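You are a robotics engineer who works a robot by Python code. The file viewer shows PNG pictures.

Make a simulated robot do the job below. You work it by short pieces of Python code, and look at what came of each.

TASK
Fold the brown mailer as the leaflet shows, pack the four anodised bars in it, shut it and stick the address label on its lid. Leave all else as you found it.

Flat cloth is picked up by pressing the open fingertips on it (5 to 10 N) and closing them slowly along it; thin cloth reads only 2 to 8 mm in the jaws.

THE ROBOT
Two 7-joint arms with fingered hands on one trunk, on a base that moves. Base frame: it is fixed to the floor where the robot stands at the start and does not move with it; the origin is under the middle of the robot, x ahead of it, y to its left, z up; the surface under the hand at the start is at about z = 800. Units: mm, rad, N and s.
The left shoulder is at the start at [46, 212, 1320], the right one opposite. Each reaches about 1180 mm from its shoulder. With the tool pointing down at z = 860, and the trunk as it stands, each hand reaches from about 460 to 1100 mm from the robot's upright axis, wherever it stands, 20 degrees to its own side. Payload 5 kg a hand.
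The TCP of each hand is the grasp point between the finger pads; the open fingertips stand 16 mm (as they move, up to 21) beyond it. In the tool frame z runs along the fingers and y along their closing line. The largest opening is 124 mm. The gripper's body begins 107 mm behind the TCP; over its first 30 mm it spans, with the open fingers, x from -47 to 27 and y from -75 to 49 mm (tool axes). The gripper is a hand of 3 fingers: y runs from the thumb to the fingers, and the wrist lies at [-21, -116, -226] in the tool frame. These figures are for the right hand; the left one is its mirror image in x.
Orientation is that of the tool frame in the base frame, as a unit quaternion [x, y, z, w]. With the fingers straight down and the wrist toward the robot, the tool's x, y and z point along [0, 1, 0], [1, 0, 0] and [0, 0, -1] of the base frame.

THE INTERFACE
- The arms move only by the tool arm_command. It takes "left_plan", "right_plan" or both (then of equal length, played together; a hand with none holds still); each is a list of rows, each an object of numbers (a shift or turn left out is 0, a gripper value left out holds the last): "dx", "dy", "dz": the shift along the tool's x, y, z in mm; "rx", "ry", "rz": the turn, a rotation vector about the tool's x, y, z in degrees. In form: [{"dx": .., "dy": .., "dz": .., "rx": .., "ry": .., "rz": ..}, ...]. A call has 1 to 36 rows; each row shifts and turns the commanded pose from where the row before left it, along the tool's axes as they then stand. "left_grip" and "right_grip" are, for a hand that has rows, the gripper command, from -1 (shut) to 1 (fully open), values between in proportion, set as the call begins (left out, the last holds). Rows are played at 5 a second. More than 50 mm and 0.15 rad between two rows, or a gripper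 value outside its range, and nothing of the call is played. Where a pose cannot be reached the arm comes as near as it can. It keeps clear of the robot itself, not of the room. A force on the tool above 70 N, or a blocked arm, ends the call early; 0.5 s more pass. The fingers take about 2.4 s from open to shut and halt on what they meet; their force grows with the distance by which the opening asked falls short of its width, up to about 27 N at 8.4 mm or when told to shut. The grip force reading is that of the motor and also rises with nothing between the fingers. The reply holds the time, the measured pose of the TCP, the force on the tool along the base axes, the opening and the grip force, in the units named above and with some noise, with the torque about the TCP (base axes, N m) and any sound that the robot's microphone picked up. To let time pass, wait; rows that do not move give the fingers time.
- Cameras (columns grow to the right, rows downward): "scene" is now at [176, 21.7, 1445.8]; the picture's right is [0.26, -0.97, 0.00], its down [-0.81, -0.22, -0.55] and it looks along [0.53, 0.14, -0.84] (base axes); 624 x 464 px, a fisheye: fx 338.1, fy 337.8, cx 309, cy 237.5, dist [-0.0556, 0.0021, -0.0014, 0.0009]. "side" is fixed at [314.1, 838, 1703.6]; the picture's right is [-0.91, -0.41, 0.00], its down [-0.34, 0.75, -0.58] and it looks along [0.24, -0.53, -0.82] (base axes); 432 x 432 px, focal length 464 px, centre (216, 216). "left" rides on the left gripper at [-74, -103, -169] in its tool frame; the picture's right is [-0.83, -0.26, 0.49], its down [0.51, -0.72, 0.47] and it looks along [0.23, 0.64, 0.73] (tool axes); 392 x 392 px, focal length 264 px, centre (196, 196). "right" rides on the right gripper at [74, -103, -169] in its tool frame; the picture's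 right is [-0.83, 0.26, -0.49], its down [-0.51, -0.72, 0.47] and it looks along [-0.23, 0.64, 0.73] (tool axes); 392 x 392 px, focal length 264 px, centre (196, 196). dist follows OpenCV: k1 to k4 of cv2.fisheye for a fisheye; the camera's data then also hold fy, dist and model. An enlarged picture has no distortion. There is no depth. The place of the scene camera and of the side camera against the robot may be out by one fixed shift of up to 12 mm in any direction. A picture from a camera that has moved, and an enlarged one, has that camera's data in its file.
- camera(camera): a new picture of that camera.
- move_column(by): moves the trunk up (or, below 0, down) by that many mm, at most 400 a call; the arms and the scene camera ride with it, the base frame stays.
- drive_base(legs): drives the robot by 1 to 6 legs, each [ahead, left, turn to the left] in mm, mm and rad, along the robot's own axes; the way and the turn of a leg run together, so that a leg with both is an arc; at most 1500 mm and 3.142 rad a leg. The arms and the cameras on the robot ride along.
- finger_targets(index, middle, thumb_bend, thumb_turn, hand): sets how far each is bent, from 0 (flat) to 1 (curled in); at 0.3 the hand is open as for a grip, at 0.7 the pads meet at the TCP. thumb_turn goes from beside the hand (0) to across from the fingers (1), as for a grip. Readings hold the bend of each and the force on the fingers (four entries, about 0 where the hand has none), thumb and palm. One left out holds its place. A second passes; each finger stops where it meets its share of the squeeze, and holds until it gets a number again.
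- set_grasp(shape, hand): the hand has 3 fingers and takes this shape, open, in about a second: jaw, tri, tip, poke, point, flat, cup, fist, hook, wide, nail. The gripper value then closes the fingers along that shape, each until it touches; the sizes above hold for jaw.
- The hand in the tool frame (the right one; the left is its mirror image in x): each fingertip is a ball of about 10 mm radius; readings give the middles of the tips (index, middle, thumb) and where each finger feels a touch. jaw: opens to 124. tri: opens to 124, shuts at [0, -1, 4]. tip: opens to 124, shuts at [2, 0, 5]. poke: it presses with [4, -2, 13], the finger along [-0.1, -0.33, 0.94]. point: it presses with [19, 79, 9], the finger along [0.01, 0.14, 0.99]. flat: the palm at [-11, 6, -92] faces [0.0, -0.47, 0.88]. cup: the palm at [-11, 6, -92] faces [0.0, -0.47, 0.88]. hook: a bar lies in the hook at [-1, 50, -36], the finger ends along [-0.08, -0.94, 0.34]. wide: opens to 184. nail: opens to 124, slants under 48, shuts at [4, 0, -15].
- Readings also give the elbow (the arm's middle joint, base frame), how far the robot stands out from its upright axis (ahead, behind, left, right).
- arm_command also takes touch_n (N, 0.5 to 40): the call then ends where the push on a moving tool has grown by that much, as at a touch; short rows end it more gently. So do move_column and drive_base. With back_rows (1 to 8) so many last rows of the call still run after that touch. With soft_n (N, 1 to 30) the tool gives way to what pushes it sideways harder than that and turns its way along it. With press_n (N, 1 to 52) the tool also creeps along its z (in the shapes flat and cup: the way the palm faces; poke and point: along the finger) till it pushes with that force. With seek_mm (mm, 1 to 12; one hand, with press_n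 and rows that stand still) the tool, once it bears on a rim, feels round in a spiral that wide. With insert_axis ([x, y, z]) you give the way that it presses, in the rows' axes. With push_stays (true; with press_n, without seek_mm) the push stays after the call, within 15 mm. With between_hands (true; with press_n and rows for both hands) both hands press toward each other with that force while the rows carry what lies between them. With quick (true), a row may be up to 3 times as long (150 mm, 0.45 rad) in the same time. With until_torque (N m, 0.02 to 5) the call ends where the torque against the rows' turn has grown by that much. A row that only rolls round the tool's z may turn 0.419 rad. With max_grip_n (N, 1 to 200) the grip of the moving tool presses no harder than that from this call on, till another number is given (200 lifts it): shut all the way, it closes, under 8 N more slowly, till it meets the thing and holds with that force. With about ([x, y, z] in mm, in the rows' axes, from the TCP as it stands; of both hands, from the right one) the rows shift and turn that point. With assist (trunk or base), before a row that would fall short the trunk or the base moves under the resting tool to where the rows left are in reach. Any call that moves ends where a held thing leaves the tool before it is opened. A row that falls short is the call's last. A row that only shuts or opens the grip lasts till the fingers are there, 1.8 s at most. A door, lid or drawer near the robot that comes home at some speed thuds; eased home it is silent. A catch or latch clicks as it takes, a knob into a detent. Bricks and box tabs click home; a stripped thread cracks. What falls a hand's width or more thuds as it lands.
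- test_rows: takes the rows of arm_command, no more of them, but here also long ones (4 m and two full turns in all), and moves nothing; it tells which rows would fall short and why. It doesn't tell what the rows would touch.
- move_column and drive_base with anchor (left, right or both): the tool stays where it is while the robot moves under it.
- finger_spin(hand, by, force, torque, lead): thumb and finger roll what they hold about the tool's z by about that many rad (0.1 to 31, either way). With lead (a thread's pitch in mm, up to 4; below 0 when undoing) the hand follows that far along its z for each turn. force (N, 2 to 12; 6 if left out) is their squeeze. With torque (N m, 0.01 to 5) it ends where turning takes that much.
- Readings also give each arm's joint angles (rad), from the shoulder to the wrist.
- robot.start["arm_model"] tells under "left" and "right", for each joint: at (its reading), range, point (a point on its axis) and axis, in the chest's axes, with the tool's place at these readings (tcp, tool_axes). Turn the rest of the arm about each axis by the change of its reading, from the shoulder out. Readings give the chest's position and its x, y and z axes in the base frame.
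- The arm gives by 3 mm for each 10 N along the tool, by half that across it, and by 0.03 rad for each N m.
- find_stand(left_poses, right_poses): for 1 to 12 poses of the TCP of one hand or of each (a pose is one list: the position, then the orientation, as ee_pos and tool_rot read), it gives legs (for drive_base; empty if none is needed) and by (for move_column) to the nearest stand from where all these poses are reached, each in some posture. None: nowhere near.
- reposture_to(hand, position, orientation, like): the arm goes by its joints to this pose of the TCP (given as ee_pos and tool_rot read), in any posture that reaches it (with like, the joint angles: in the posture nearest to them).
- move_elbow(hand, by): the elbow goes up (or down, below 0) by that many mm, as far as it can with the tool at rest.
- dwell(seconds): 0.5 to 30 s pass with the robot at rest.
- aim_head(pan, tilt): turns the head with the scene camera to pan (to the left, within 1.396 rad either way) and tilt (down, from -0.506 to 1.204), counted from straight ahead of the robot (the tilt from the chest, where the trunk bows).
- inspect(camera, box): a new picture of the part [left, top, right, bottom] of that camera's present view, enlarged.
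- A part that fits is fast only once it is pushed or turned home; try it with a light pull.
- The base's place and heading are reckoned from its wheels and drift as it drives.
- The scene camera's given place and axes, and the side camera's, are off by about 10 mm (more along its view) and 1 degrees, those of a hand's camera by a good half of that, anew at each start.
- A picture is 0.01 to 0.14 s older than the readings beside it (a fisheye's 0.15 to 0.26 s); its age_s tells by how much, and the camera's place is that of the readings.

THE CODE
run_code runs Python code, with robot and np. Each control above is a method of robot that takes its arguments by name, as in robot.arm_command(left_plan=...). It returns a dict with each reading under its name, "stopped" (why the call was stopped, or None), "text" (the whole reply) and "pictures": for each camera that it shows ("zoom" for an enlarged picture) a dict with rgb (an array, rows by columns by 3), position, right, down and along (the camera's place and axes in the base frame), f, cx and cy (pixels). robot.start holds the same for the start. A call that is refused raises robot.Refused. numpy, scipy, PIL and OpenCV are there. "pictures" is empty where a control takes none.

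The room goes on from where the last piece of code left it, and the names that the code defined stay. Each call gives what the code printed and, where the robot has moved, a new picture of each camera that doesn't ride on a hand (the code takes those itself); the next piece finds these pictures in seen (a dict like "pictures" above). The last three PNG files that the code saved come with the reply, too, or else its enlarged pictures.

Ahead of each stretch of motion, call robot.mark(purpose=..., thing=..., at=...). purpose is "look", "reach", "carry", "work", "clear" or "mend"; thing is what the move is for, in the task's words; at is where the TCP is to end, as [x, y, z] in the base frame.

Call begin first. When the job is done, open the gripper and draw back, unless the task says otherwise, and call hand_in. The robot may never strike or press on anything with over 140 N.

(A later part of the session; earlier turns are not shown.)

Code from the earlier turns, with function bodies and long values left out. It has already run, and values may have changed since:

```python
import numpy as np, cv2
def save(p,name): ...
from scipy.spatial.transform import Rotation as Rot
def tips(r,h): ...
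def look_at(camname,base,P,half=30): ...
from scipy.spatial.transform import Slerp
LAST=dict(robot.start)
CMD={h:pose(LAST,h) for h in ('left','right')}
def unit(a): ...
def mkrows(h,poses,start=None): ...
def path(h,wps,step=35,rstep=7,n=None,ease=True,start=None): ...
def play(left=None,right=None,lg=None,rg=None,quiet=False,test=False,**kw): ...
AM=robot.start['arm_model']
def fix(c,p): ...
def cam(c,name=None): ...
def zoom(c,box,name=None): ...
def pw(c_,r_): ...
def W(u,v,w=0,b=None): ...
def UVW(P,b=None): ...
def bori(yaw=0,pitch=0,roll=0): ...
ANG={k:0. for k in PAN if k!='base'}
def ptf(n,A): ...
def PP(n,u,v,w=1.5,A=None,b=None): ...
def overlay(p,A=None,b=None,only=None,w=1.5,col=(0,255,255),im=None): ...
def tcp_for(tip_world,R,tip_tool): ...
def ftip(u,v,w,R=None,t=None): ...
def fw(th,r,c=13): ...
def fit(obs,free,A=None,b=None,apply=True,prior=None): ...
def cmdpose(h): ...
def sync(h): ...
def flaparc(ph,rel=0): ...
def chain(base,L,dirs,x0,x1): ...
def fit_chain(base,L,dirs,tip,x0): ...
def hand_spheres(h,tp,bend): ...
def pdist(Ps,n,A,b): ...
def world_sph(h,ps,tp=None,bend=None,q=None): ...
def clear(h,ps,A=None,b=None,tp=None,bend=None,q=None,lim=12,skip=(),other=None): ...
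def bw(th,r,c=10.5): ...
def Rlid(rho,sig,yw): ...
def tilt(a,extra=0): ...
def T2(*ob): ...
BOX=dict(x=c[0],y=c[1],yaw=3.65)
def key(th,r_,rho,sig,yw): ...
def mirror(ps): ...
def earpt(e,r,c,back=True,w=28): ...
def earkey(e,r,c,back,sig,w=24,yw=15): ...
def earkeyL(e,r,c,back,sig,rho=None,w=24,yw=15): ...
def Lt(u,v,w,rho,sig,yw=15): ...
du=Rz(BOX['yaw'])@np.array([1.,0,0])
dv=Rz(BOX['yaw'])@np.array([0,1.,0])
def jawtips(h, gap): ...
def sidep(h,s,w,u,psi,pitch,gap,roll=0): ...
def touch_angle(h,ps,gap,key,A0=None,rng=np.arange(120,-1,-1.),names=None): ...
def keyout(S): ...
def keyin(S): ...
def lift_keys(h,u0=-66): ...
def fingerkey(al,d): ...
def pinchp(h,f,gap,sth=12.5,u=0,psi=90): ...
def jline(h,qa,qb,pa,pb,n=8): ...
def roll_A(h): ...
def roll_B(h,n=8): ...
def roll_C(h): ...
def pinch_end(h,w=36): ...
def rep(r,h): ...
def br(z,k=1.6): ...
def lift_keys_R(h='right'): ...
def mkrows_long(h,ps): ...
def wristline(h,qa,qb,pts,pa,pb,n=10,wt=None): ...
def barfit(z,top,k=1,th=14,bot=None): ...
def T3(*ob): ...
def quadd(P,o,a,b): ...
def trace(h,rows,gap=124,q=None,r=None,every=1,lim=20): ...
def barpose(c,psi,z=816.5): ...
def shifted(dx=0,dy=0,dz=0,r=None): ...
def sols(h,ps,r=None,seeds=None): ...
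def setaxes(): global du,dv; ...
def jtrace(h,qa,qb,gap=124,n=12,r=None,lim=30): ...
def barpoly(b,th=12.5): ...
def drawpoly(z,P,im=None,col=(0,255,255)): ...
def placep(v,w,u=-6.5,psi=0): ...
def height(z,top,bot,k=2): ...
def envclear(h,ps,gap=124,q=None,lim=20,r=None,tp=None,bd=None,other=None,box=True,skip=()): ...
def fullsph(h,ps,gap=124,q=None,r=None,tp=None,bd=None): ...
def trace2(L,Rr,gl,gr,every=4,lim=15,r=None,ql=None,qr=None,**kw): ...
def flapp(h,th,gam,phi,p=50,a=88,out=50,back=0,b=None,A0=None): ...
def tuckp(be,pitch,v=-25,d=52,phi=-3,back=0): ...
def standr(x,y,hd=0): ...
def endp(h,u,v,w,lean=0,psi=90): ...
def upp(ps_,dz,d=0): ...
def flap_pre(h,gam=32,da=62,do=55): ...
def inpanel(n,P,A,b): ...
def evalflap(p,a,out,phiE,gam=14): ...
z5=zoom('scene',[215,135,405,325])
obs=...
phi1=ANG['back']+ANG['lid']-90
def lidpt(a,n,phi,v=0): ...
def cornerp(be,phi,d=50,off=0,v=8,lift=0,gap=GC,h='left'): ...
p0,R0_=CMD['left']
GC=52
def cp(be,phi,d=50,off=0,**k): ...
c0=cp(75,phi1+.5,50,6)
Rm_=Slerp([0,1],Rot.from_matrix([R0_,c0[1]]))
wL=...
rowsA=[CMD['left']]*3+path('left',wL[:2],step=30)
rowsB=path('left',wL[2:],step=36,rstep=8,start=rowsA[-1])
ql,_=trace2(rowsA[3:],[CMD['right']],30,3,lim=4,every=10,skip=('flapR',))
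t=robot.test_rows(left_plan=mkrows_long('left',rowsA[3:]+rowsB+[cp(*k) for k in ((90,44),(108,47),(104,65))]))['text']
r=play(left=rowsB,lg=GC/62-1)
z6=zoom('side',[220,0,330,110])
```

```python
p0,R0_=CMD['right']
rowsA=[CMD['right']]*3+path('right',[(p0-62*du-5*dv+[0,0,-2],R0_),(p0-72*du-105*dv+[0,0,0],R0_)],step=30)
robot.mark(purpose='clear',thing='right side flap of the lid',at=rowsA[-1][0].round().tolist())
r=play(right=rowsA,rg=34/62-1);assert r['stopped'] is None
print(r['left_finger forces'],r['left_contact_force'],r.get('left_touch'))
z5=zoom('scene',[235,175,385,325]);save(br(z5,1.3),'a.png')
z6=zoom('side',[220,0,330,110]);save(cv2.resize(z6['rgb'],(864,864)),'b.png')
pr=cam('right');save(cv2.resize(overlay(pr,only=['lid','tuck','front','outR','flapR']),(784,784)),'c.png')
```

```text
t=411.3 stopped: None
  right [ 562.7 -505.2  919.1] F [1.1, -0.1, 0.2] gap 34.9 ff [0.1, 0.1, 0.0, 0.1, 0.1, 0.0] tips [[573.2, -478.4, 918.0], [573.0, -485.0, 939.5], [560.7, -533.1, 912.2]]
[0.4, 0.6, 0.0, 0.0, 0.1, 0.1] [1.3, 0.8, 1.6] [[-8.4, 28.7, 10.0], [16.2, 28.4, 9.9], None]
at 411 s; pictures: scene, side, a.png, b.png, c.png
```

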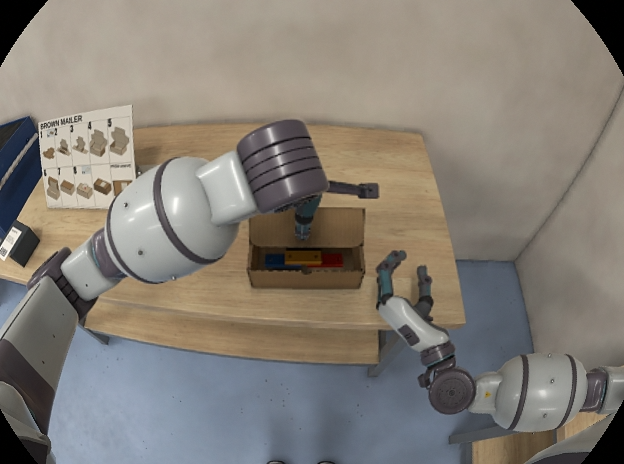

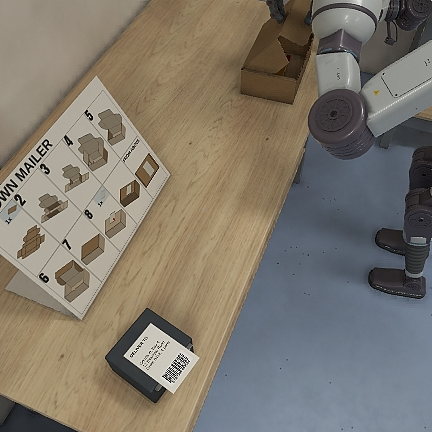

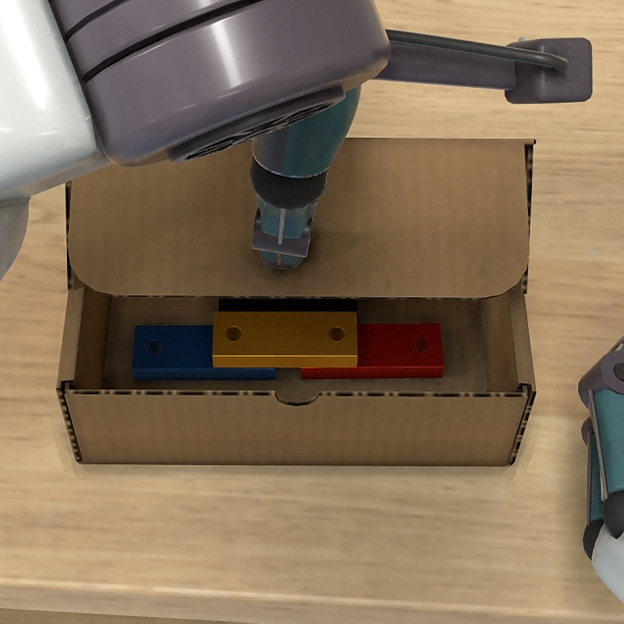

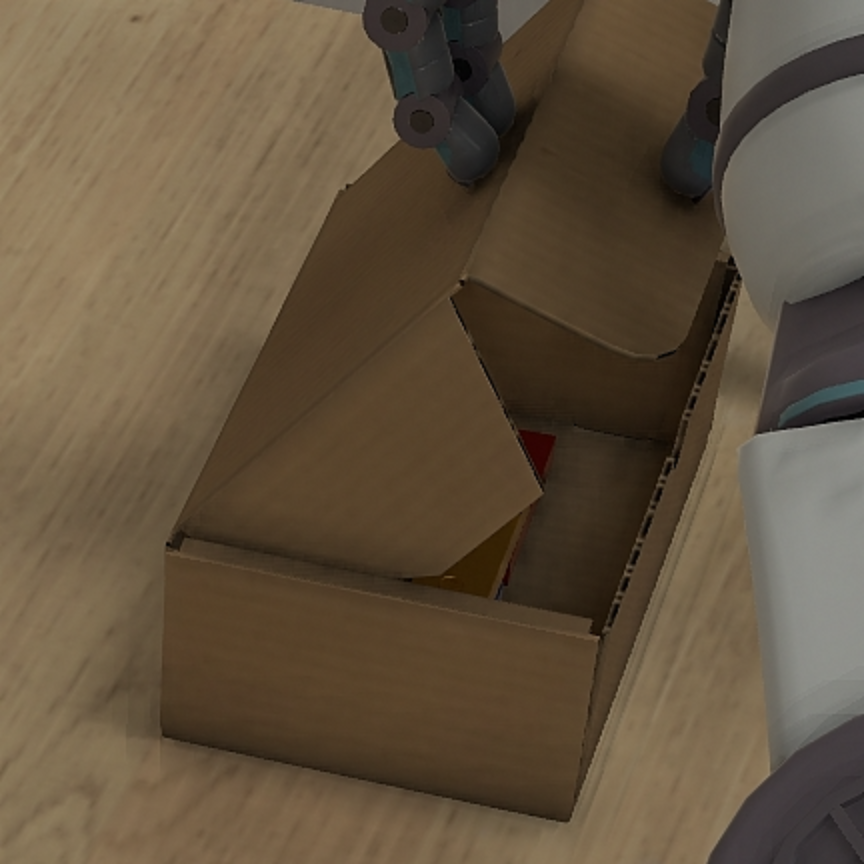

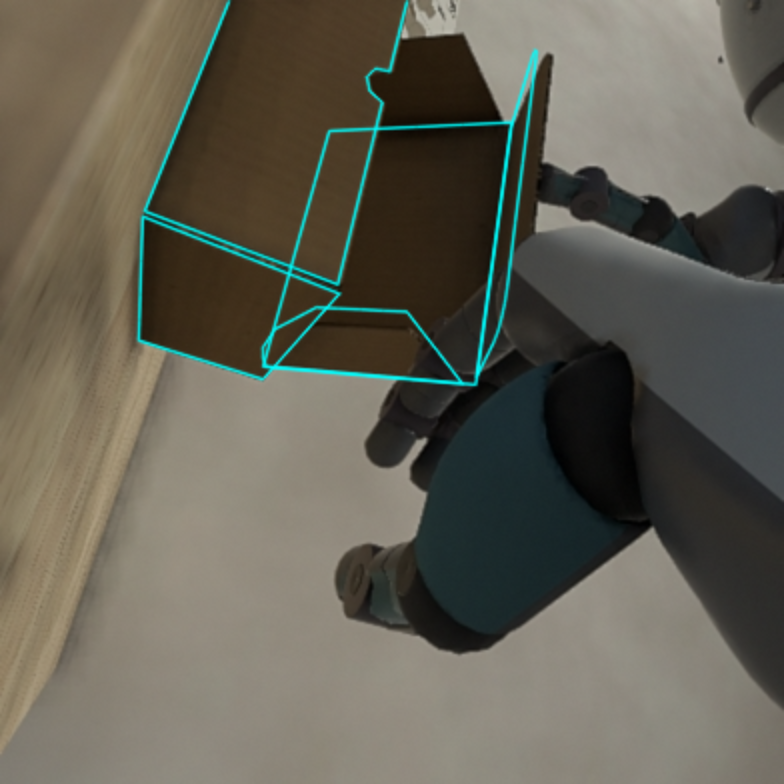

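```python
obs=[(z5,'base',(-78.5,118,0),(79,463)),(z5,'base',(-78.5,-118,0),(512,465)),(z5,'outL',(-77.4,199,0),(57,386)),(z5,'outR',(-77.4,-199,0),(535,390)),(z5,'front',(-156.5,50,1.5),(195,392)),(z5,'lid',(306.3,-107.4,0),(536,141)),(z5,'tuck',(380.3,0,1.5),(297,298)),
(pr,'tuck',(380.3,80.7,1.5),(273.5,28)),(pr,'lid',(306.3,107.4,1.5),(255.5,61)),(pr,'lid',(306.3,-107.4,1.5),(237.5,192))]
fit(obs,['x','y','yaw','lid','tuck','front']);setaxes();ANG.update(flapL=90,flapR=90)
obs=[(z6,'lid',(306.3,107.4,1.5),(231.5,141)),(z6,'outL',(-77.4,117.5,0),(285.5,410)),(z6,'outL',(77.4,117.5,0),(81,367.5)),(z6,'flapL',(274,178,1.5),(271.5,246)),(z6,'tuck',(359.3,101.7,0),(318,178)),(z6,'back',(157,115,1.5),(86,272))]
fit(obs,['x','y','yaw','lid','tuck','back'],apply=False)
T=tips(LAST,'left');print([inpanel('lid',t,ANG,BOX) for t in T],inpanel('tuck',T[2],ANG,BOX))
```

```text
{'x': 635.0, 'y': -292.1, 'yaw': 5.6, 'lid': 42.0, 'tuck': 68.4, 'front': 88.7} res mm [1.1 1.8 0.6 0.4 0.7 0.5 1.  2.  1.2 1.5]
{'x': 634.7, 'y': -297.3, 'yaw': 5.2, 'lid': 39.9, 'tuck': 71.8, 'back': 89.2} res mm [1.7 0.4 0.9 1.  6.6 0.7]
[array([293.7,  -2.1, -11.3]), array([293.3,  22.4, -12.1]), array([340.3,   6.1,  44.8])] [359.1   6.1 -14.1]
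at 411 s; pictures: none, as the robot has not moved
```

```python
def cornerp(be,phi,d=50,off=0,v=8,lift=0,gap=GC,h='left'):
    D=gap+20.5;b=np.radians(be);rt=12.5+off
    ta,tn=149.3+d*np.cos(b)+rt*np.sin(b),d*np.sin(b)-rt*np.cos(b)
    fn=-12.5-lift;fa=ta-np.sqrt(D**2-(tn-fn)**2)
    T=lidpt(ta,tn,phi,v);F=lidpt(fa,fn,phi,v);y=unit(F-T);R=bori(0,np.degrees(np.arcsin(y[2])))
    return ((T+F)/2-4*R[:,2]+1.5*R[:,1],R),round(fa)
ks=[(73,40.3,52,1.5),(81,41.5,52,1),(90,43,52,.5),(99,45,52,0),(106,47.5,52,0),(108,51,52,0),(107,54.5,52,0),(106,57,52,0)]
rows=[cp(*k) for k in ks]
for k,ps_ in zip(ks,rows):
    A0=dict(ANG);ANG.update(tuck=k[0],lid=90+k[1]-ANG['back']);print(k,UVW(ps_[0]).round(),round(np.degrees(np.arcsin(ps_[1][2,1]))),envclear('left',ps_,GC,None,6),UVW(PP('tuck',380.3,0,0)).round(1));ANG.update(A0)
print(UVW(CMD['left'][0]))
robot.mark(purpose='work',thing='tuck flap and lid of the mailer',at=rows[-1][0].round().tolist())
r=play(left=rows);rep(r,'left')
A=dict(ANG,tuck=106,lid=147-ANG['back'])
z5=zoom('scene',[235,185,385,335]);save(overlay(z5,A,only=['front','lid','tuck']),'a.png')
z6=zoom('side',[220,0,330,110]);save(cv2.resize(z6['rgb'],(864,864)),'b.png')
pr=cam('right');z7=look_at('right',pr,W(-60,-40,110),110);save(cv2.resize(overlay(z7,A,only=['lid','tuck','front'],im=br(z7,1.7)),(784,784)),'c.png')
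```

```text
(73, 40.3, 52, 1.5) [-32.   8. 194.] 4 ['lid-middletip 2', 'tuck-thumbtip 2'] [-84.5  -0.  167.1]
(81, 41.5, 52, 1) [-33.   8. 187.] 10 ['lid-indextip 2', 'tuck-thumbtip 1'] [-81.6  -0.  154.5]
(90, 43, 52, 0.5) [-33.   8. 179.] 16 ['lid-indextip 2', 'tuck-thumbtip 1'] [-76.4  -0.  141. ]
(99, 45, 52, 0) [-32.   8. 169.] 20 ['lid-indextip 2', 'tuck-thumbtip -0'] [-69.7  -0.  127.7]
(106, 47.5, 52, 0) [-31.   8. 159.] 23 ['lid-indextip 2', 'tuck-thumbtip -0'] [-63.8  -0.  116.4]
(108, 51, 52, 0) [-34.   8. 151.] 26 ['lid-indextip 2', 'tuck-thumbtip -0'] [-63.4  -0.  106.5]
(107, 54.5, 52, 0) [-39.   8. 145.] 30 ['lid-indextip 2', 'tuck-thumbtip -0'] [-65.9  -0.   98.1]
(106, 57, 52, 0) [-42.   8. 140.] 32 ['lid-indextip 2', 'tuck-thumbtip -0'] [-67.7   0.   92.1]
[-33.44   6.03 196.72]
t=413.4 stopped: None
  left [ 591.  -288.4  942. ] F [-1.8, 0.0, 1.9] gap 53.1 ff [0.2, 0.1, 0.0, 0.1, 2.7, 0.0] tips [[624.2, -293.8, 956.5], [622.4, -269.3, 957.3], [561.3, -291.4, 918.7]]
[0.53, 0.53, 0.53, 1.0] [[-8.7, 35.2, 5.0], [15.8, 36.2, 4.7], [0.0, -37.7, 3.8]] [None, None, [-0.4, -31.7, 10.8]] [array([-10.9,  -0.6, 156.5]), array([-10.3,  23.9, 157.3]), array([-73.3,   7.9, 118.7])] 0.0
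[]
at 413 s; pictures: scene, side, a.png, b.png, c.png
```

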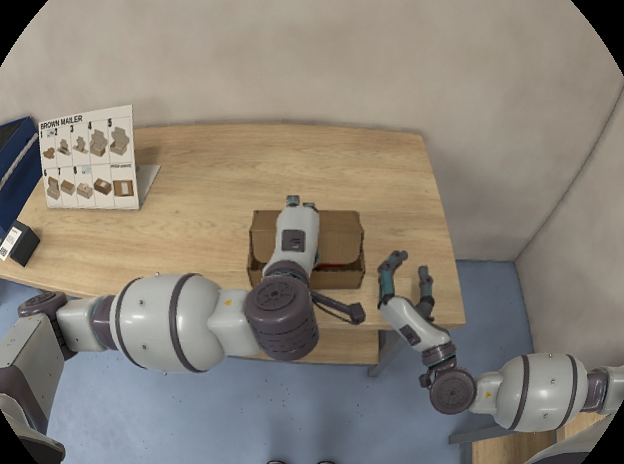

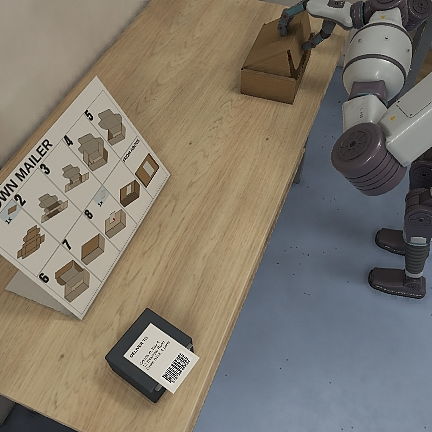

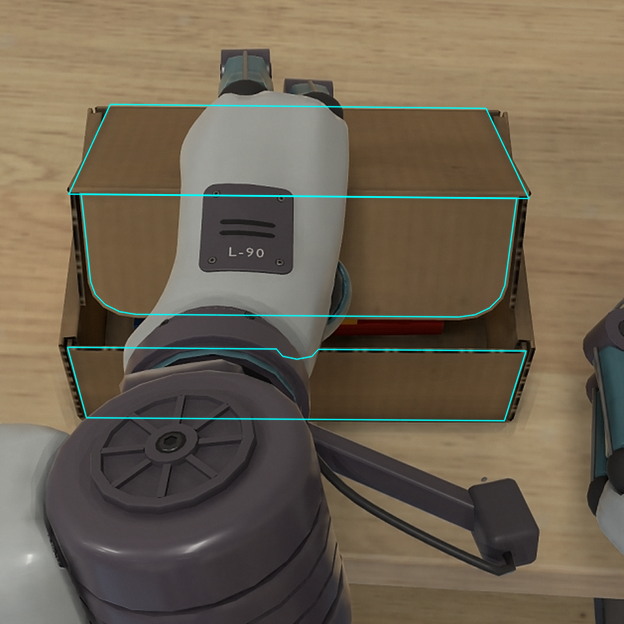

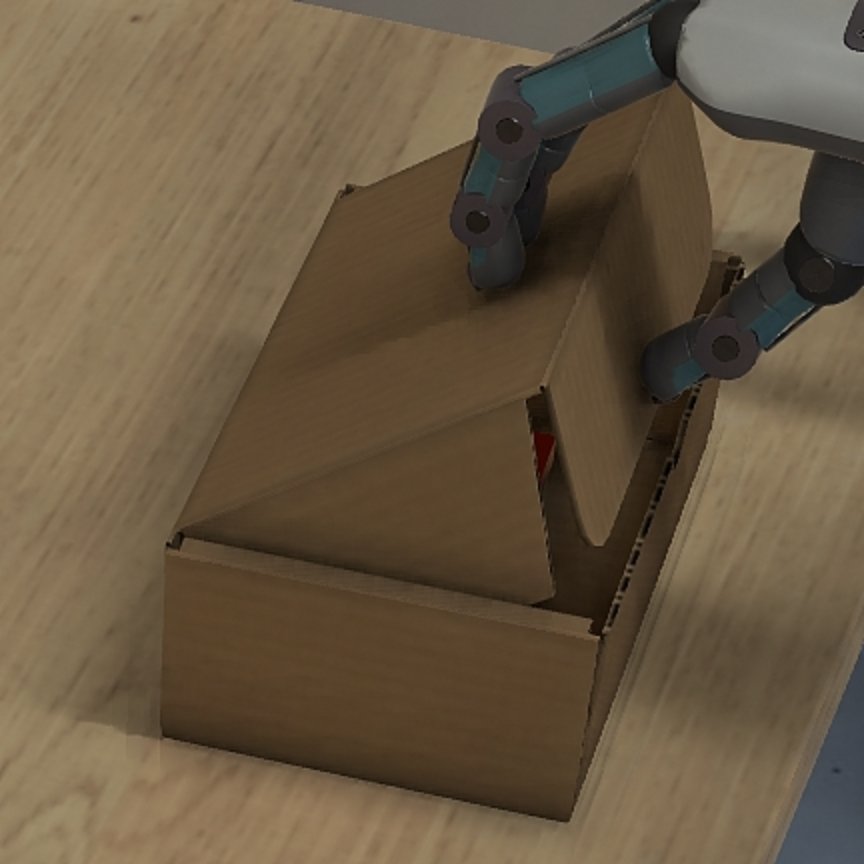

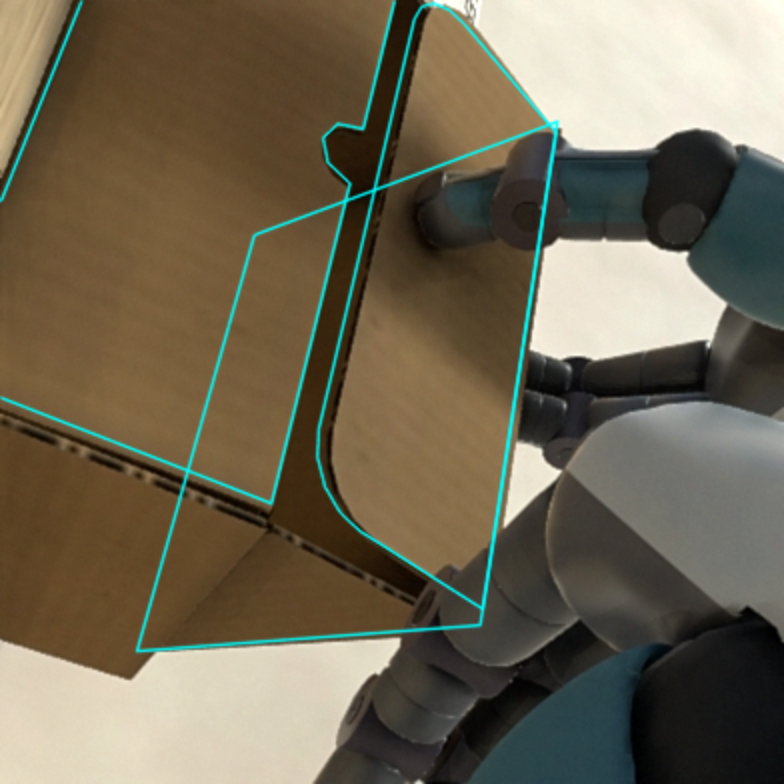

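```python
ks=[(106.5,59,52,0),(106.5,61.5,51.5,0),(106,64,51,0),(105.5,66,50,0)]
rows=[cp(*k) for k in ks]
A0=dict(ANG);ANG.update(tuck=105,lid=156-ANG['back']);print(envclear('left',rows[-1],GC,None,8),UVW(PP('tuck',380.3,0,0)).round(1));ANG.update(A0)
r=play(left=rows);rep(r,'left')
A=dict(ANG,tuck=104,lid=156-ANG['back'])
z5=zoom('scene',[235,185,385,335]);save(br(z5,1.3),'a.png')
z6=zoom('side',[220,0,330,110]);save(cv2.resize(z6['rgb'],(864,864)),'b.png')
z7=look_at('right',pr,W(-60,-40,110),110);save(cv2.resize(br(z7,1.7),(784,784)),'c.png')
```

```text
['front-thumbtip 5', 'lid-indextip 2', 'tuck-thumbtip -1'] [-68.9  -0.   69. ]
t=414.7 stopped: None
  left [ 585.5 -288.7  921.8] F [-2.5, 0.0, 3.0] gap 50.5 ff [1.7, 1.0, 0.1, 0.1, 2.8, 0.0] tips [[615.9, -293.6, 939.1], [613.5, -270.3, 939.1], [559.2, -291.6, 897.8]]
[0.54, 0.54, 0.53, 1.0] [[-7.8, 34.1, 4.7], [15.6, 34.0, 4.6], [-0.3, -35.6, 2.6]] [[-7.4, 26.7, 9.5], [16.6, 27.1, 9.5], [0.4, -29.1, 9.8]] [array([-19.1,   0.5, 139.1]), array([-19.2,  23.9, 139.1]), array([-75.3,   7.9,  97.8])] 1.5
[]
at 415 s; pictures: scene, side, a.png, b.png, c.png
```

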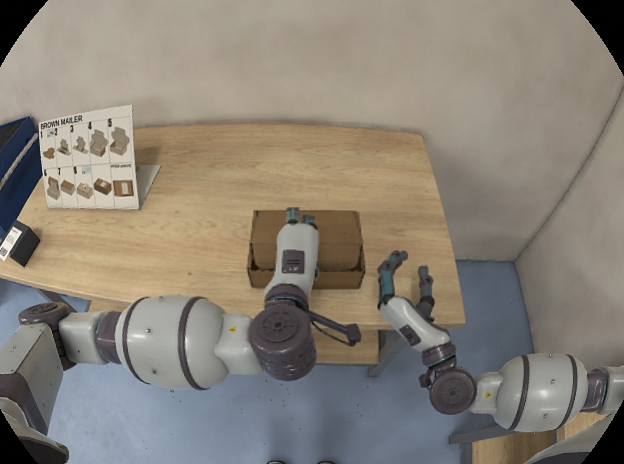

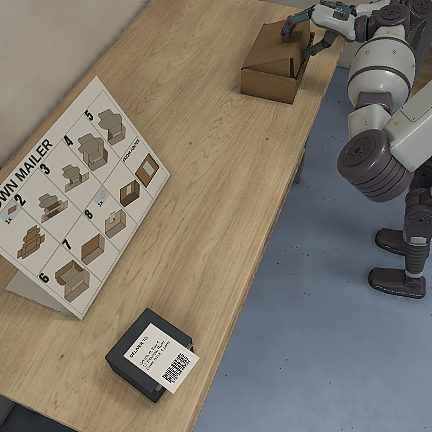

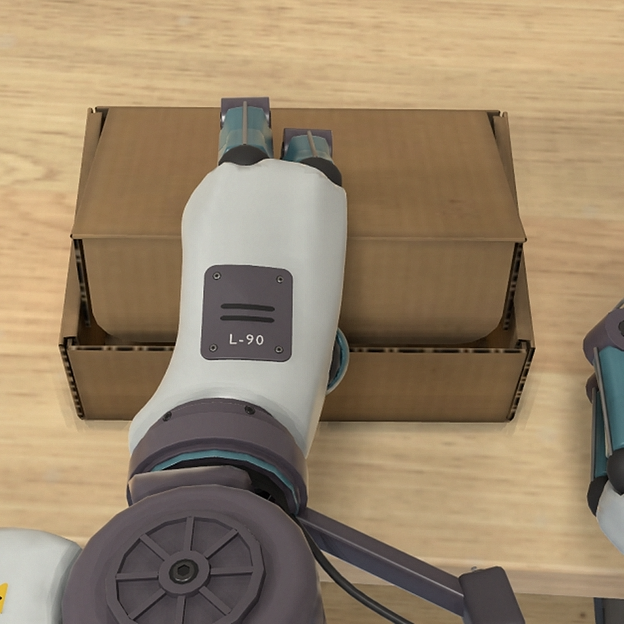

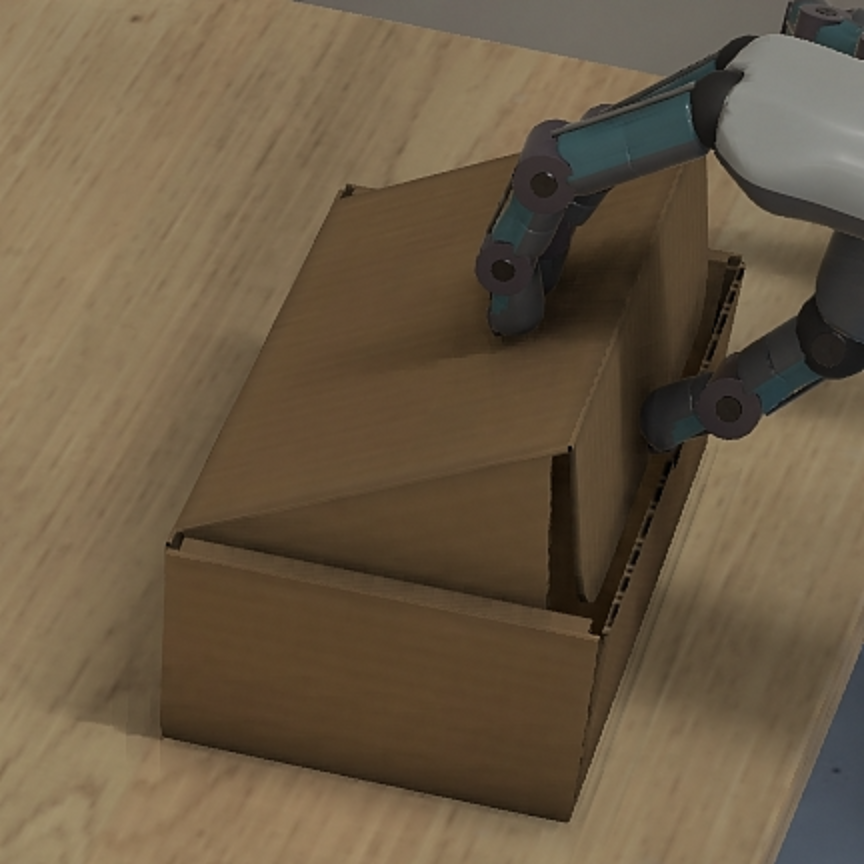

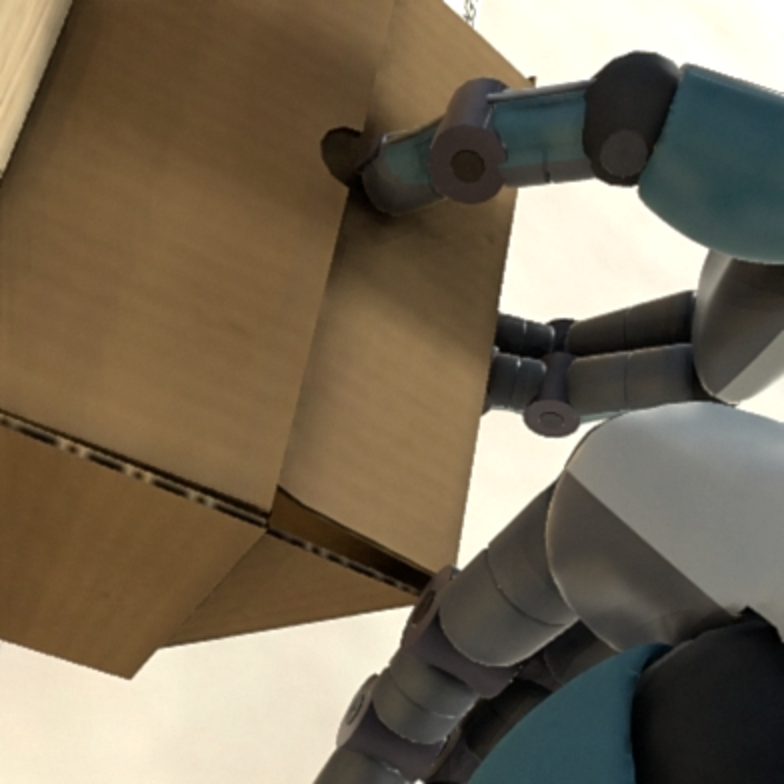

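```python
def lidpress(phi,pitch,a=116,n=-13.,v=8):
    R=bori(0,pitch);return (lidpt(a,n,phi,v)-R@np.array([0,34.3,4.7]),R)
ks=[(68,32,-11.5),(71,27,-12),(74.5,22,-12.5),(78,17,-13),(81.5,13,-13),(85,10,-13.3),(88,8,-13.5),(90.3,7,-13.5),(91.5,6,-13.5)]
rows=[lidpress(k[0],k[1],n=k[2]) for k in ks]
print(UVW(CMD['left'][0]),[UVW(p_[0]).round().tolist() for p_ in rows])
readyR=(W(-45,-235,190),bori(45,12))
qa=np.array(LAST['right_joint angles']);print(qa)
rowsR=path('right',[(W(-45,-235,150),Slerp([0,1],Rot.from_matrix([CMD['right'][1],readyR[1]]))(.45).as_matrix()),readyR],step=35,rstep=8);n=max(len(rowsR),len(rows));print(n)
A0=dict(ANG);ANG.update(tuck=90,lid=180-ANG['back']);trace2(rows,rowsR,GC,34,lim=10,every=4,skip=('lid',));ANG.update(A0)
t=robot.test_rows(left_plan=mkrows('left',rows+[rows[-1]]*(n-len(rows))),right_plan=mkrows('right',rowsR+[rowsR[-1]]*(n-len(rowsR))))['text'];print(t)
```

```text
[-48.28   8.   120.65] [[-54.0, 8.0, 121.0], [-58.0, 8.0, 119.0], [-61.0, 8.0, 116.0], [-64.0, 8.0, 112.0], [-67.0, 8.0, 108.0], [-68.0, 8.0, 103.0], [-69.0, 8.0, 99.0], [-70.0, 8.0, 95.0], [-70.0, 8.0, 93.0]]
[ 0.64  1.16 -1.35  2.26 -1.41 -1.02  0.75]
13
0 L [ 580. -289.  921.] [ 1.   0.6 -1.4  2.3 -0.4 -1.6  1.4] 0 ['front-thumbtip 8'] | R [ 568. -509.  920.] [ 0.7  1.2 -1.3  2.3 -1.3 -1.   0.8] 0 []
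1 L [ 577. -290.  919.] [ 1.   0.6 -1.4  2.3 -0.3 -1.6  1.4] 0 ['front-thumbtip 10'] | R [ 580. -515.  925.] [ 0.7  1.2 -1.3  2.3 -1.2 -0.9  0.8] 0 []
4 L [ 568. -291.  908.] [ 1.   0.6 -1.3  2.3 -0.  -1.7  1.3] 0 [] | R [ 611. -529.  944.] [ 0.9  1.3 -1.2  2.4 -0.6 -0.8  0.8] 0 []
8 L [ 564. -291.  893.] [ 1.   0.6 -1.2  2.3  0.1 -1.7  1.3] 0 [] | R [ 613. -530.  969.] [ 1.1  1.4 -1.3  2.4  0.3 -0.6  0.5] 0 []
12 L [ 564. -291.  893.] [ 1.   0.6 -1.2  2.3  0.1 -1.7  1.3] 0 [] | R [ 613. -530.  990.] [ 1.3  1.4 -1.3  2.2  1.2 -0.6  0.1] 0 []
every row is in reach
left fingertips at the last pose, as now bent (base frame): [[599.0, -296.0, 892.0], [598.0, -272.0, 892.0], [529.0, -295.0, 887.0]]
right fingertips at the last pose, as now bent (base frame): [[625.0, -504.0, 992.0], [643.0, -519.0, 992.0], [597.0, -551.0, 981.0]]
at 415 s; pictures: scene, side
```

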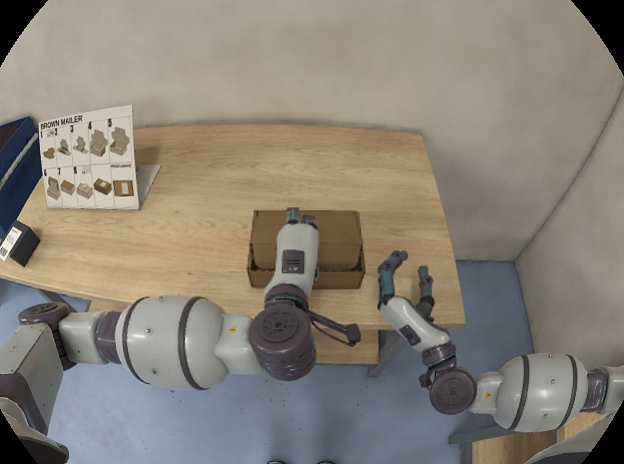

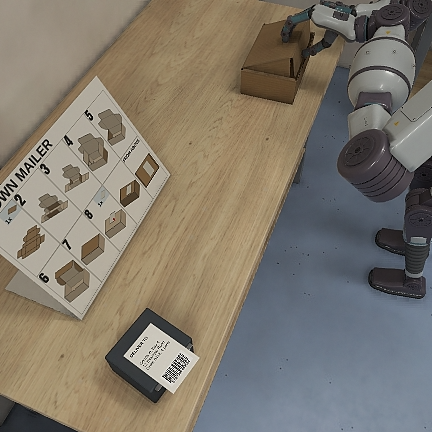

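```python
robot.mark(purpose='work',thing='lid of the mailer',at=rows[-1][0].round().tolist())
r=play(left=rows,right=rowsR);rep(r,'left');print(r['left_mean force'] if 'left_mean force' in r else None)
ANG.update(tuck=89,lid=181-ANG['back'])
z6=zoom('side',[220,0,330,110]);save(cv2.resize(z6['rgb'],(864,864)),'b.png')
save(cv2.resize(cam('left')['rgb'],(784,784)),'a.png');save(cv2.resize(cam('right')['rgb'],(784,784)),'c.png')
```

```text
t=417.8 stopped: None
  left [ 564.9 -290.2  892.2] F [0.2, -0.5, 0.8] gap 52.9 ff [1.3, 0.2, 0.0, 0.0, 0.0, 0.0] tips [[600.1, -294.9, 890.5], [597.4, -271.1, 891.3], [528.2, -294.8, 885.0]]
  right [ 612.3 -531.   991. ] F [0.8, -0.9, 0.9] gap 34.9 ff [0.0, 0.0, 0.1, 0.0, 0.0, 0.1] tips [[623.7, -504.6, 991.8], [640.5, -519.5, 991.3], [595.3, -552.2, 981.3]]
[0.53, 0.54, 0.52, 1.0] [[-8.3, 34.1, 5.5], [15.6, 34.0, 4.6], [-0.7, -37.5, 3.1]] [[-14.3, 37.2, 15.7], None, None] [array([-35. ,   0.7,  90.5]), array([-35.3,  24.6,  91.3]), array([-106.5,    7.8,   85. ])] 0.1
[]
None
at 418 s; pictures: scene, side, b.png, a.png, c.png
```

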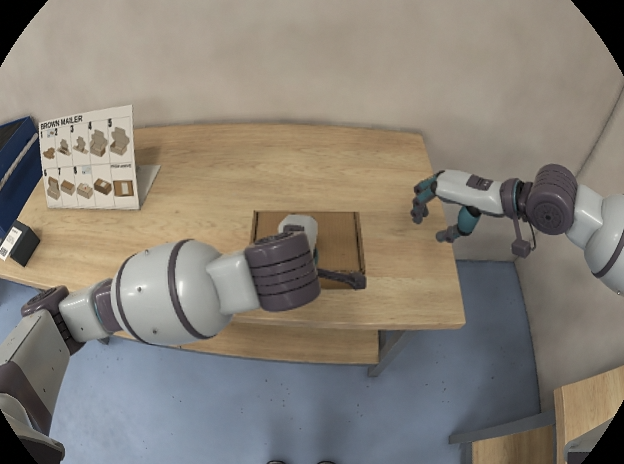

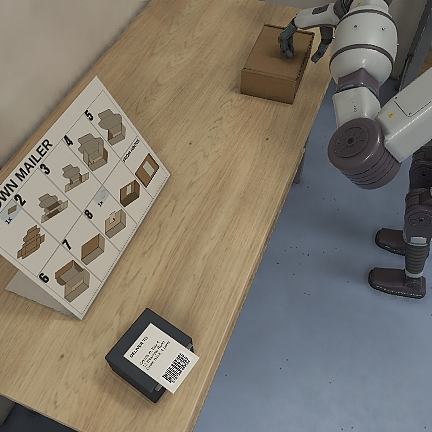

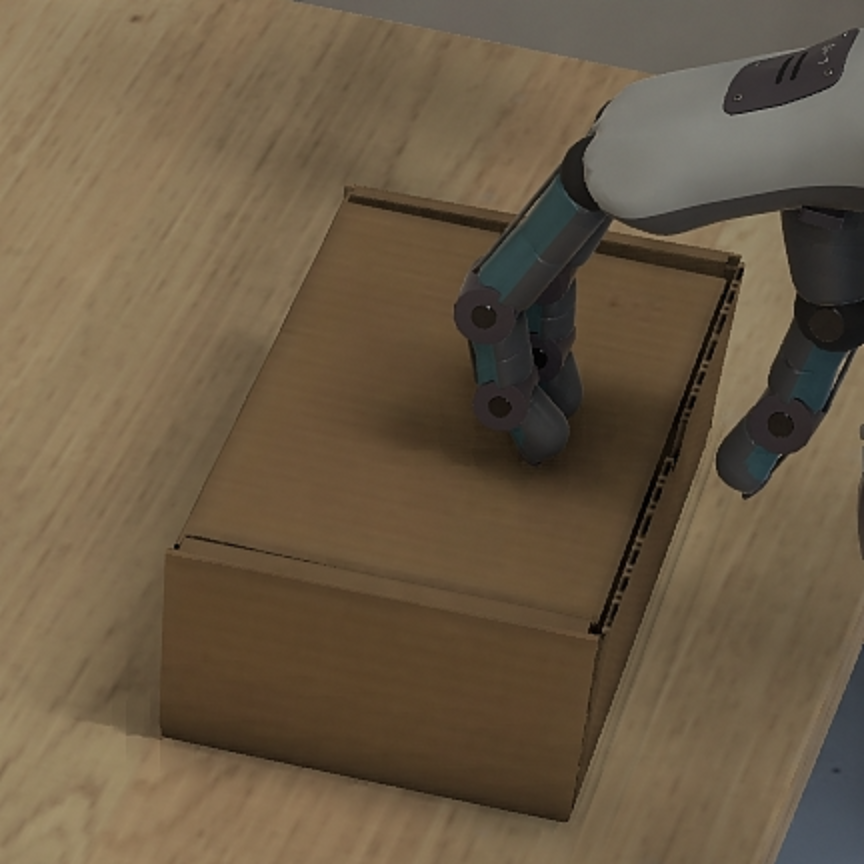

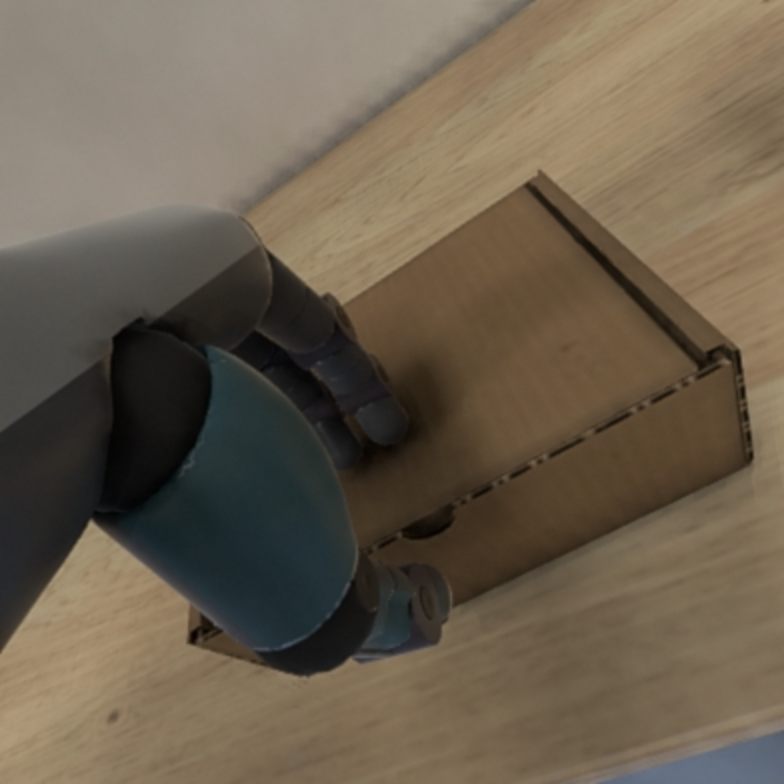

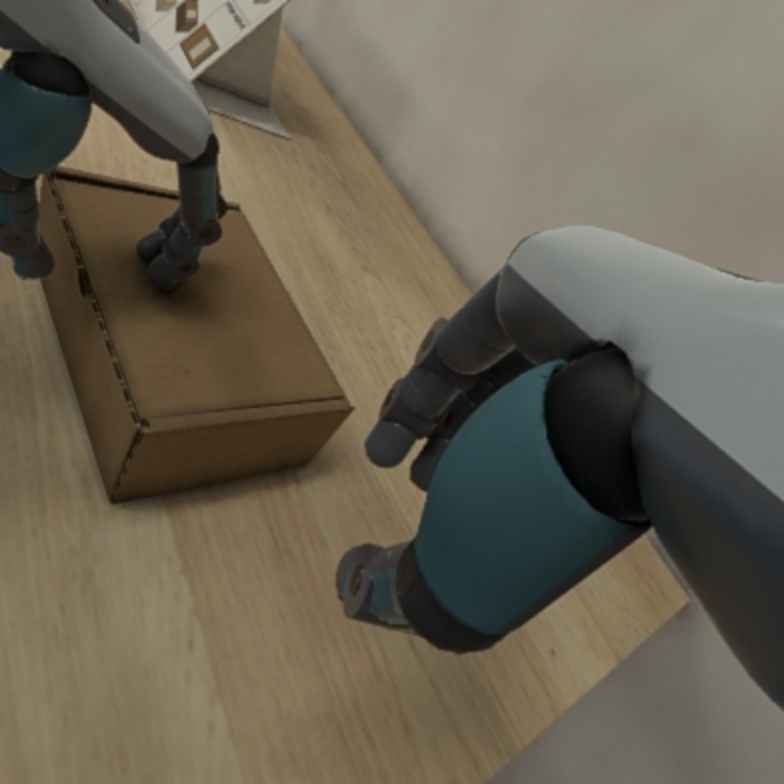

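```python
import inspect as _ins
print(BOX, ANG)
print(LAST.keys() if isinstance(LAST,dict) else type(LAST))
p=cam('scene'); save(p['rgb'],'a.png')
s=cam('side'); save(s['rgb'],'b.png')
```

```text
{'x': 634.9659052524356, 'y': -292.1447054972011, 'yaw': 5.603796682907782} {'front': 88.67799635552007, 'back': 87.63442886414104, 'lid': 93.36557113585896, 'tuck': 89, 'earFL': 90, 'earBL': 90, 'flapL': 90, 'outL': 89.52233407120275, 'spL': 80, 'inL': 101, 'earFR': 90, 'earBR': 90, 'flapR': 90, 'outR': 90.00241309441805, 'spR': 80, 'inR': 101}
dict_keys(['stopped', 'text', 'time_s', 'left_ee_pos', 'left_tool_rot', 'left_contact_force', 'left_ft_torque', 'left_finger_gap', 'left_gripper_force', 'left_shape', 'left_bend', 'left_finger forces', 'left_fingertips', 'left_touch', 'left_joint angles', 'left_elbow', 'right_ee_pos', 'right_tool_rot', 'right_contact_force', 'right_ft_torque', 'right_finger_gap', 'right_gripper_force', 'right_shape', 'right_bend', 'right_finger forces', 'right_fingertips', 'right_joint angles', 'right_elbow', "left joints allow a turn about the tool's z of", "right joints allow a turn about the tool's z of", 'trunk travel left (down, up)', 'robot x, y, heading', 'stands out', 'chest position', 'chest axes', 'head pan, tilt', 'pictures'])
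at 418 s; pictures: a.png, b.png
```

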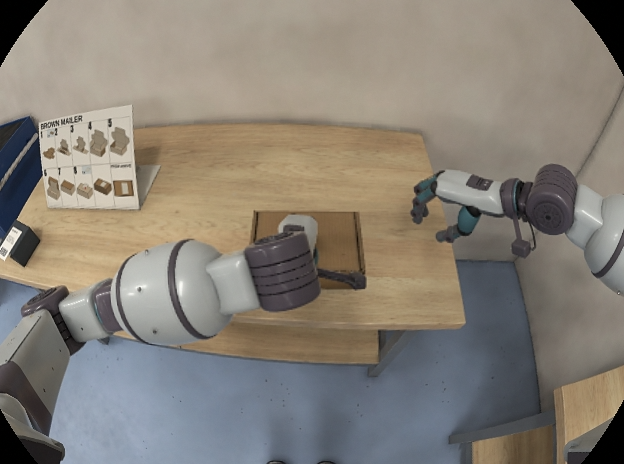

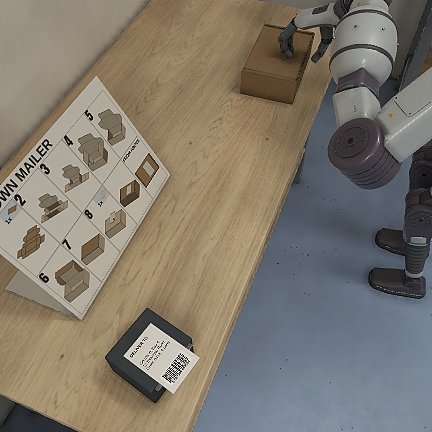

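```python
print(LAST['text'])
z=zoom('scene',[35,150,145,215]); save(z['rgb'],'a.png')
z=zoom('side',[80,140,180,250]); save(z['rgb'],'b.png')
z=zoom('side',[95,295,215,415]); save(z['rgb'],'c.png')
```

```text
time_s: 417.8
left_ee_pos: [564.9, -290.2, 892.2]
left_tool_rot: [0.668, 0.742, 0.039, 0.038]
left_contact_force: [0.2, -0.5, 0.8]
left_ft_torque: [-0.02, -0.06, -0.04]
left_finger_gap: 52.9
left_gripper_force: 0.1
left_shape: jaw
left_bend: [0.53, 0.54, 0.52, 1.0]
left_finger forces: [1.3, 0.2, 0.0, 0.0, 0.0, 0.0]
left_fingertips: [[-8.3, 34.1, 5.5], [15.6, 34.0, 4.6], [-0.7, -37.5, 3.1]]
left_touch: [[-14.3, 37.2, 15.7], -, -]
left_joint angles: [1.028, 0.579, -1.227, 2.272, 0.133, -1.705, 1.311]
left_elbow: [313.8, 132.1, 1004.7]
right_ee_pos: [612.3, -531.0, 991.0]
right_tool_rot: [0.336, 0.936, 0.1, 0.034]
right_contact_force: [0.8, -0.9, 0.9]
right_ft_torque: [0.01, -0.03, -0.02]
right_finger_gap: 34.9
right_gripper_force: 0.0
right_shape: jaw
right_bend: [0.59, 0.59, 0.59, 1.0]
right_finger forces: [0.0, 0.0, 0.1, 0.0, 0.0, 0.1]
right_fingertips: [[8.0, 27.2, 5.1], [-14.5, 26.3, 5.3], [-0.4, -28.6, 3.8]]
right_joint angles: [1.346, 1.393, -1.295, 2.236, 1.25, -0.562, 0.106]
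right_elbow: [243.1, -999.5, 1261.2]
left joints allow a turn about the tool's z of: [4.712, -0.349]
right joints allow a turn about the tool's z of: [2.443, -3.316]
trunk travel left (down, up): [-503.0, 61.0]
robot x, y, heading: [34.1, -338.2, 0.091]
stands out: [631.0, 260.0, 531.0, 760.0]
chest position: [56.8, -338.4, 1323.8]
chest axes: [[0.9416, 0.0877, -0.325], [-0.0927, 0.9957, 0.0], [0.3236, 0.0302, 0.9457]]
head pan, tilt: [0.002, 0.949]
at 418 s; pictures: a.png, b.png, c.png
```

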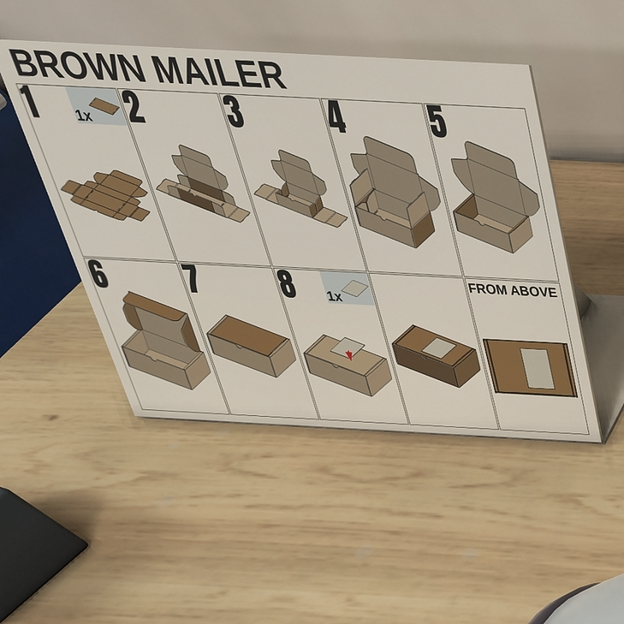

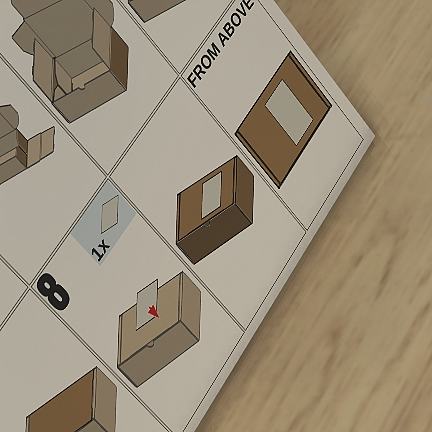

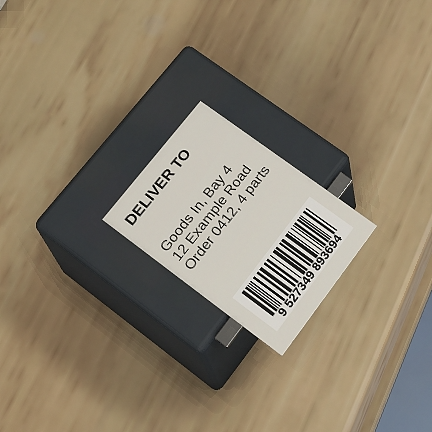

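```python
for g in (0,30):
    sp=fullsph('left',(np.zeros(3),np.eye(3)),g,None,None,None,None)
    print(g,[(s[0],np.round(s[1]).tolist(),s[2]) for s in sp])
print(AM['left']['range'])
```

```text
0 [('index0', [-12.0, 37.0, -94.0], 13), ('index0', [-12.0, 39.0, -76.0], 10), ('index0', [-11.0, 41.0, -57.0], 10), ('index1', [-10.0, 43.0, -39.0], 12), ('index1', [-10.0, 37.0, -29.0], 10), ('index1', [-10.0, 32.0, -19.0], 10), ('index2', [-10.0, 26.0, -9.0], 11), ('index2', [-9.0, 21.0, -5.0], 10), ('index2', [-9.0, 15.0, -0.0], 10), ('indextip', [-9.0, 10.0, 4.0], 9.5), ('middle0', [14.0, 45.0, -97.0], 13), ('middle0', [14.0, 48.0, -77.0], 10), ('middle0', [15.0, 51.0, -57.0], 10), ('middle1', [15.0, 54.0, -36.0], 12.5), ('middle1', [15.0, 46.0, -26.0], 10), ('middle1', [15.0, 39.0, -16.0], 10), ('middle2', [16.0, 31.0, -5.0], 11), ('middle2', [16.0, 24.0, -2.0], 10), ('middle2', [16.0, 17.0, 2.0], 10), ('middletip', [16.0, 10.0, 5.0], 9.5), ('thumb0', [-2.0, -35.0, -115.0], 19), ('thumb0', [-2.0, -35.0, -96.0], 19), ('thumb0', [-1.0, -34.0, -78.0], 19), ('thumb1', [-1.0, -34.0, -59.0], 15), ('thumb1', [-1.0, -30.0, -46.0], 11), ('thumb1', [-1.0, -26.0, -32.0], 11), ('thumb2', [-0.0, -23.0, -19.0], 13), ('thumb2', [-0.0, -19.0, -12.0], 11), ('thumb2', [-0.0, -14.0, -4.0], 11), ('thumbtip', [0.0, -10.0, 3.0], 11), ('palm', [16.0, 22.0, -105.0], 21), ('palm', [-6.0, 22.0, -105.0], 21), ('palm', [16.0, 5.0, -116.0], 21), ('palm', [-6.0, 5.0, -116.0], 21), ('palm', [16.0, -12.0, -126.0], 21), ('palm', [-6.0, -12.0, -126.0], 21), ('palm', [16.0, -29.0, -136.0], 21), ('palm', [-6.0, -29.0, -136.0], 21), ('palm', [16.0, -46.0, -147.0], 21), ('palm', [-6.0, -46.0, -147.0], 21), ('flange', [18.0, -72.0, -168.0], 42), ('wrist', [21.0, -116.0, -226.0], 60), ('cam', [-80.0, -112.0,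 -180.0], 24), ('camarm', [-35.0, -95.0, -175.0], 10)]
30 [('index0', [-12.0, 37.0, -94.0], 13), ('index0', [-12.0, 40.0, -77.0], 10), ('index0', [-11.0, 43.0, -60.0], 10), ('index1', [-10.0, 46.0, -42.0], 12), ('index1', [-10.0, 43.0, -32.0], 10), ('index1', [-10.0, 40.0, -23.0], 10), ('index2', [-10.0, 36.0, -12.0], 11), ('index2', [-9.0, 32.0, -7.0], 10), ('index2', [-9.0, 29.0, -1.0], 10), ('indextip', [-9.0, 25.0, 4.0], 9.5), ('middle0', [14.0, 45.0, -97.0], 13), ('middle0', [14.0, 50.0, -78.0], 10), ('middle0', [15.0, 55.0, -59.0], 10), ('middle1', [15.0, 60.0, -40.0], 12.5), ('middle1', [15.0, 55.0, -29.0], 10), ('middle1', [15.0, 50.0, -19.0], 10), ('middle2', [16.0, 44.0, -8.0], 11), ('middle2', [16.0, 38.0, -3.0], 10), ('middle2', [16.0, 32.0, 1.0], 10), ('middletip', [16.0, 25.0, 5.0], 9.5), ('thumb0', [-2.0, -35.0, -115.0], 19), ('thumb0', [-2.0, -38.0, -97.0], 19), ('thumb0', [-1.0, -41.0, -78.0], 19), ('thumb1', [-1.0, -44.0, -60.0], 15), ('thumb1', [-1.0, -42.0, -46.0], 11), ('thumb1', [-1.0, -40.0, -33.0], 11), ('thumb2', [-0.0, -38.0, -20.0], 13), ('thumb2', [-0.0, -34.0, -12.0], 11), ('thumb2', [-0.0, -29.0, -5.0], 11), ('thumbtip', [0.0, -25.0, 3.0], 11), ('palm', [16.0, 22.0, -105.0], 21), ('palm', [-6.0, 22.0, -105.0], 21), ('palm', [16.0, 5.0, -116.0], 21), ('palm', [-6.0, 5.0, -116.0], 21), ('palm', [16.0, -12.0, -126.0], 21), ('palm', [-6.0, -12.0, -126.0], 21), ('palm', [16.0, -29.0, -136.0], 21), ('palm', [-6.0, -29.0, -136.0], 21), ('palm', [16.0, -46.0, -147.0], 21), ('palm', [-6.0, -46.0, -147.0], 21), ('flange', [18.0, -72.0, -168.0], 42), ('wrist', [21.0, -116.0, -226.0], 60), ('cam', [-80.0, -112.0, -180.0], 24), ('camarm', [-35.0, -95.0, -175.0], 10)]
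[[-1.15192, 2.96706], [-0.40143, 2.56563], [-2.56563, 2.56563], [0.03491, 2.51327], [-2.86234, 2.86234], [-2.00713, 2.00713], [-3.00197, 3.00197]]
at 418 s; pictures: none, as the robot has not moved
```

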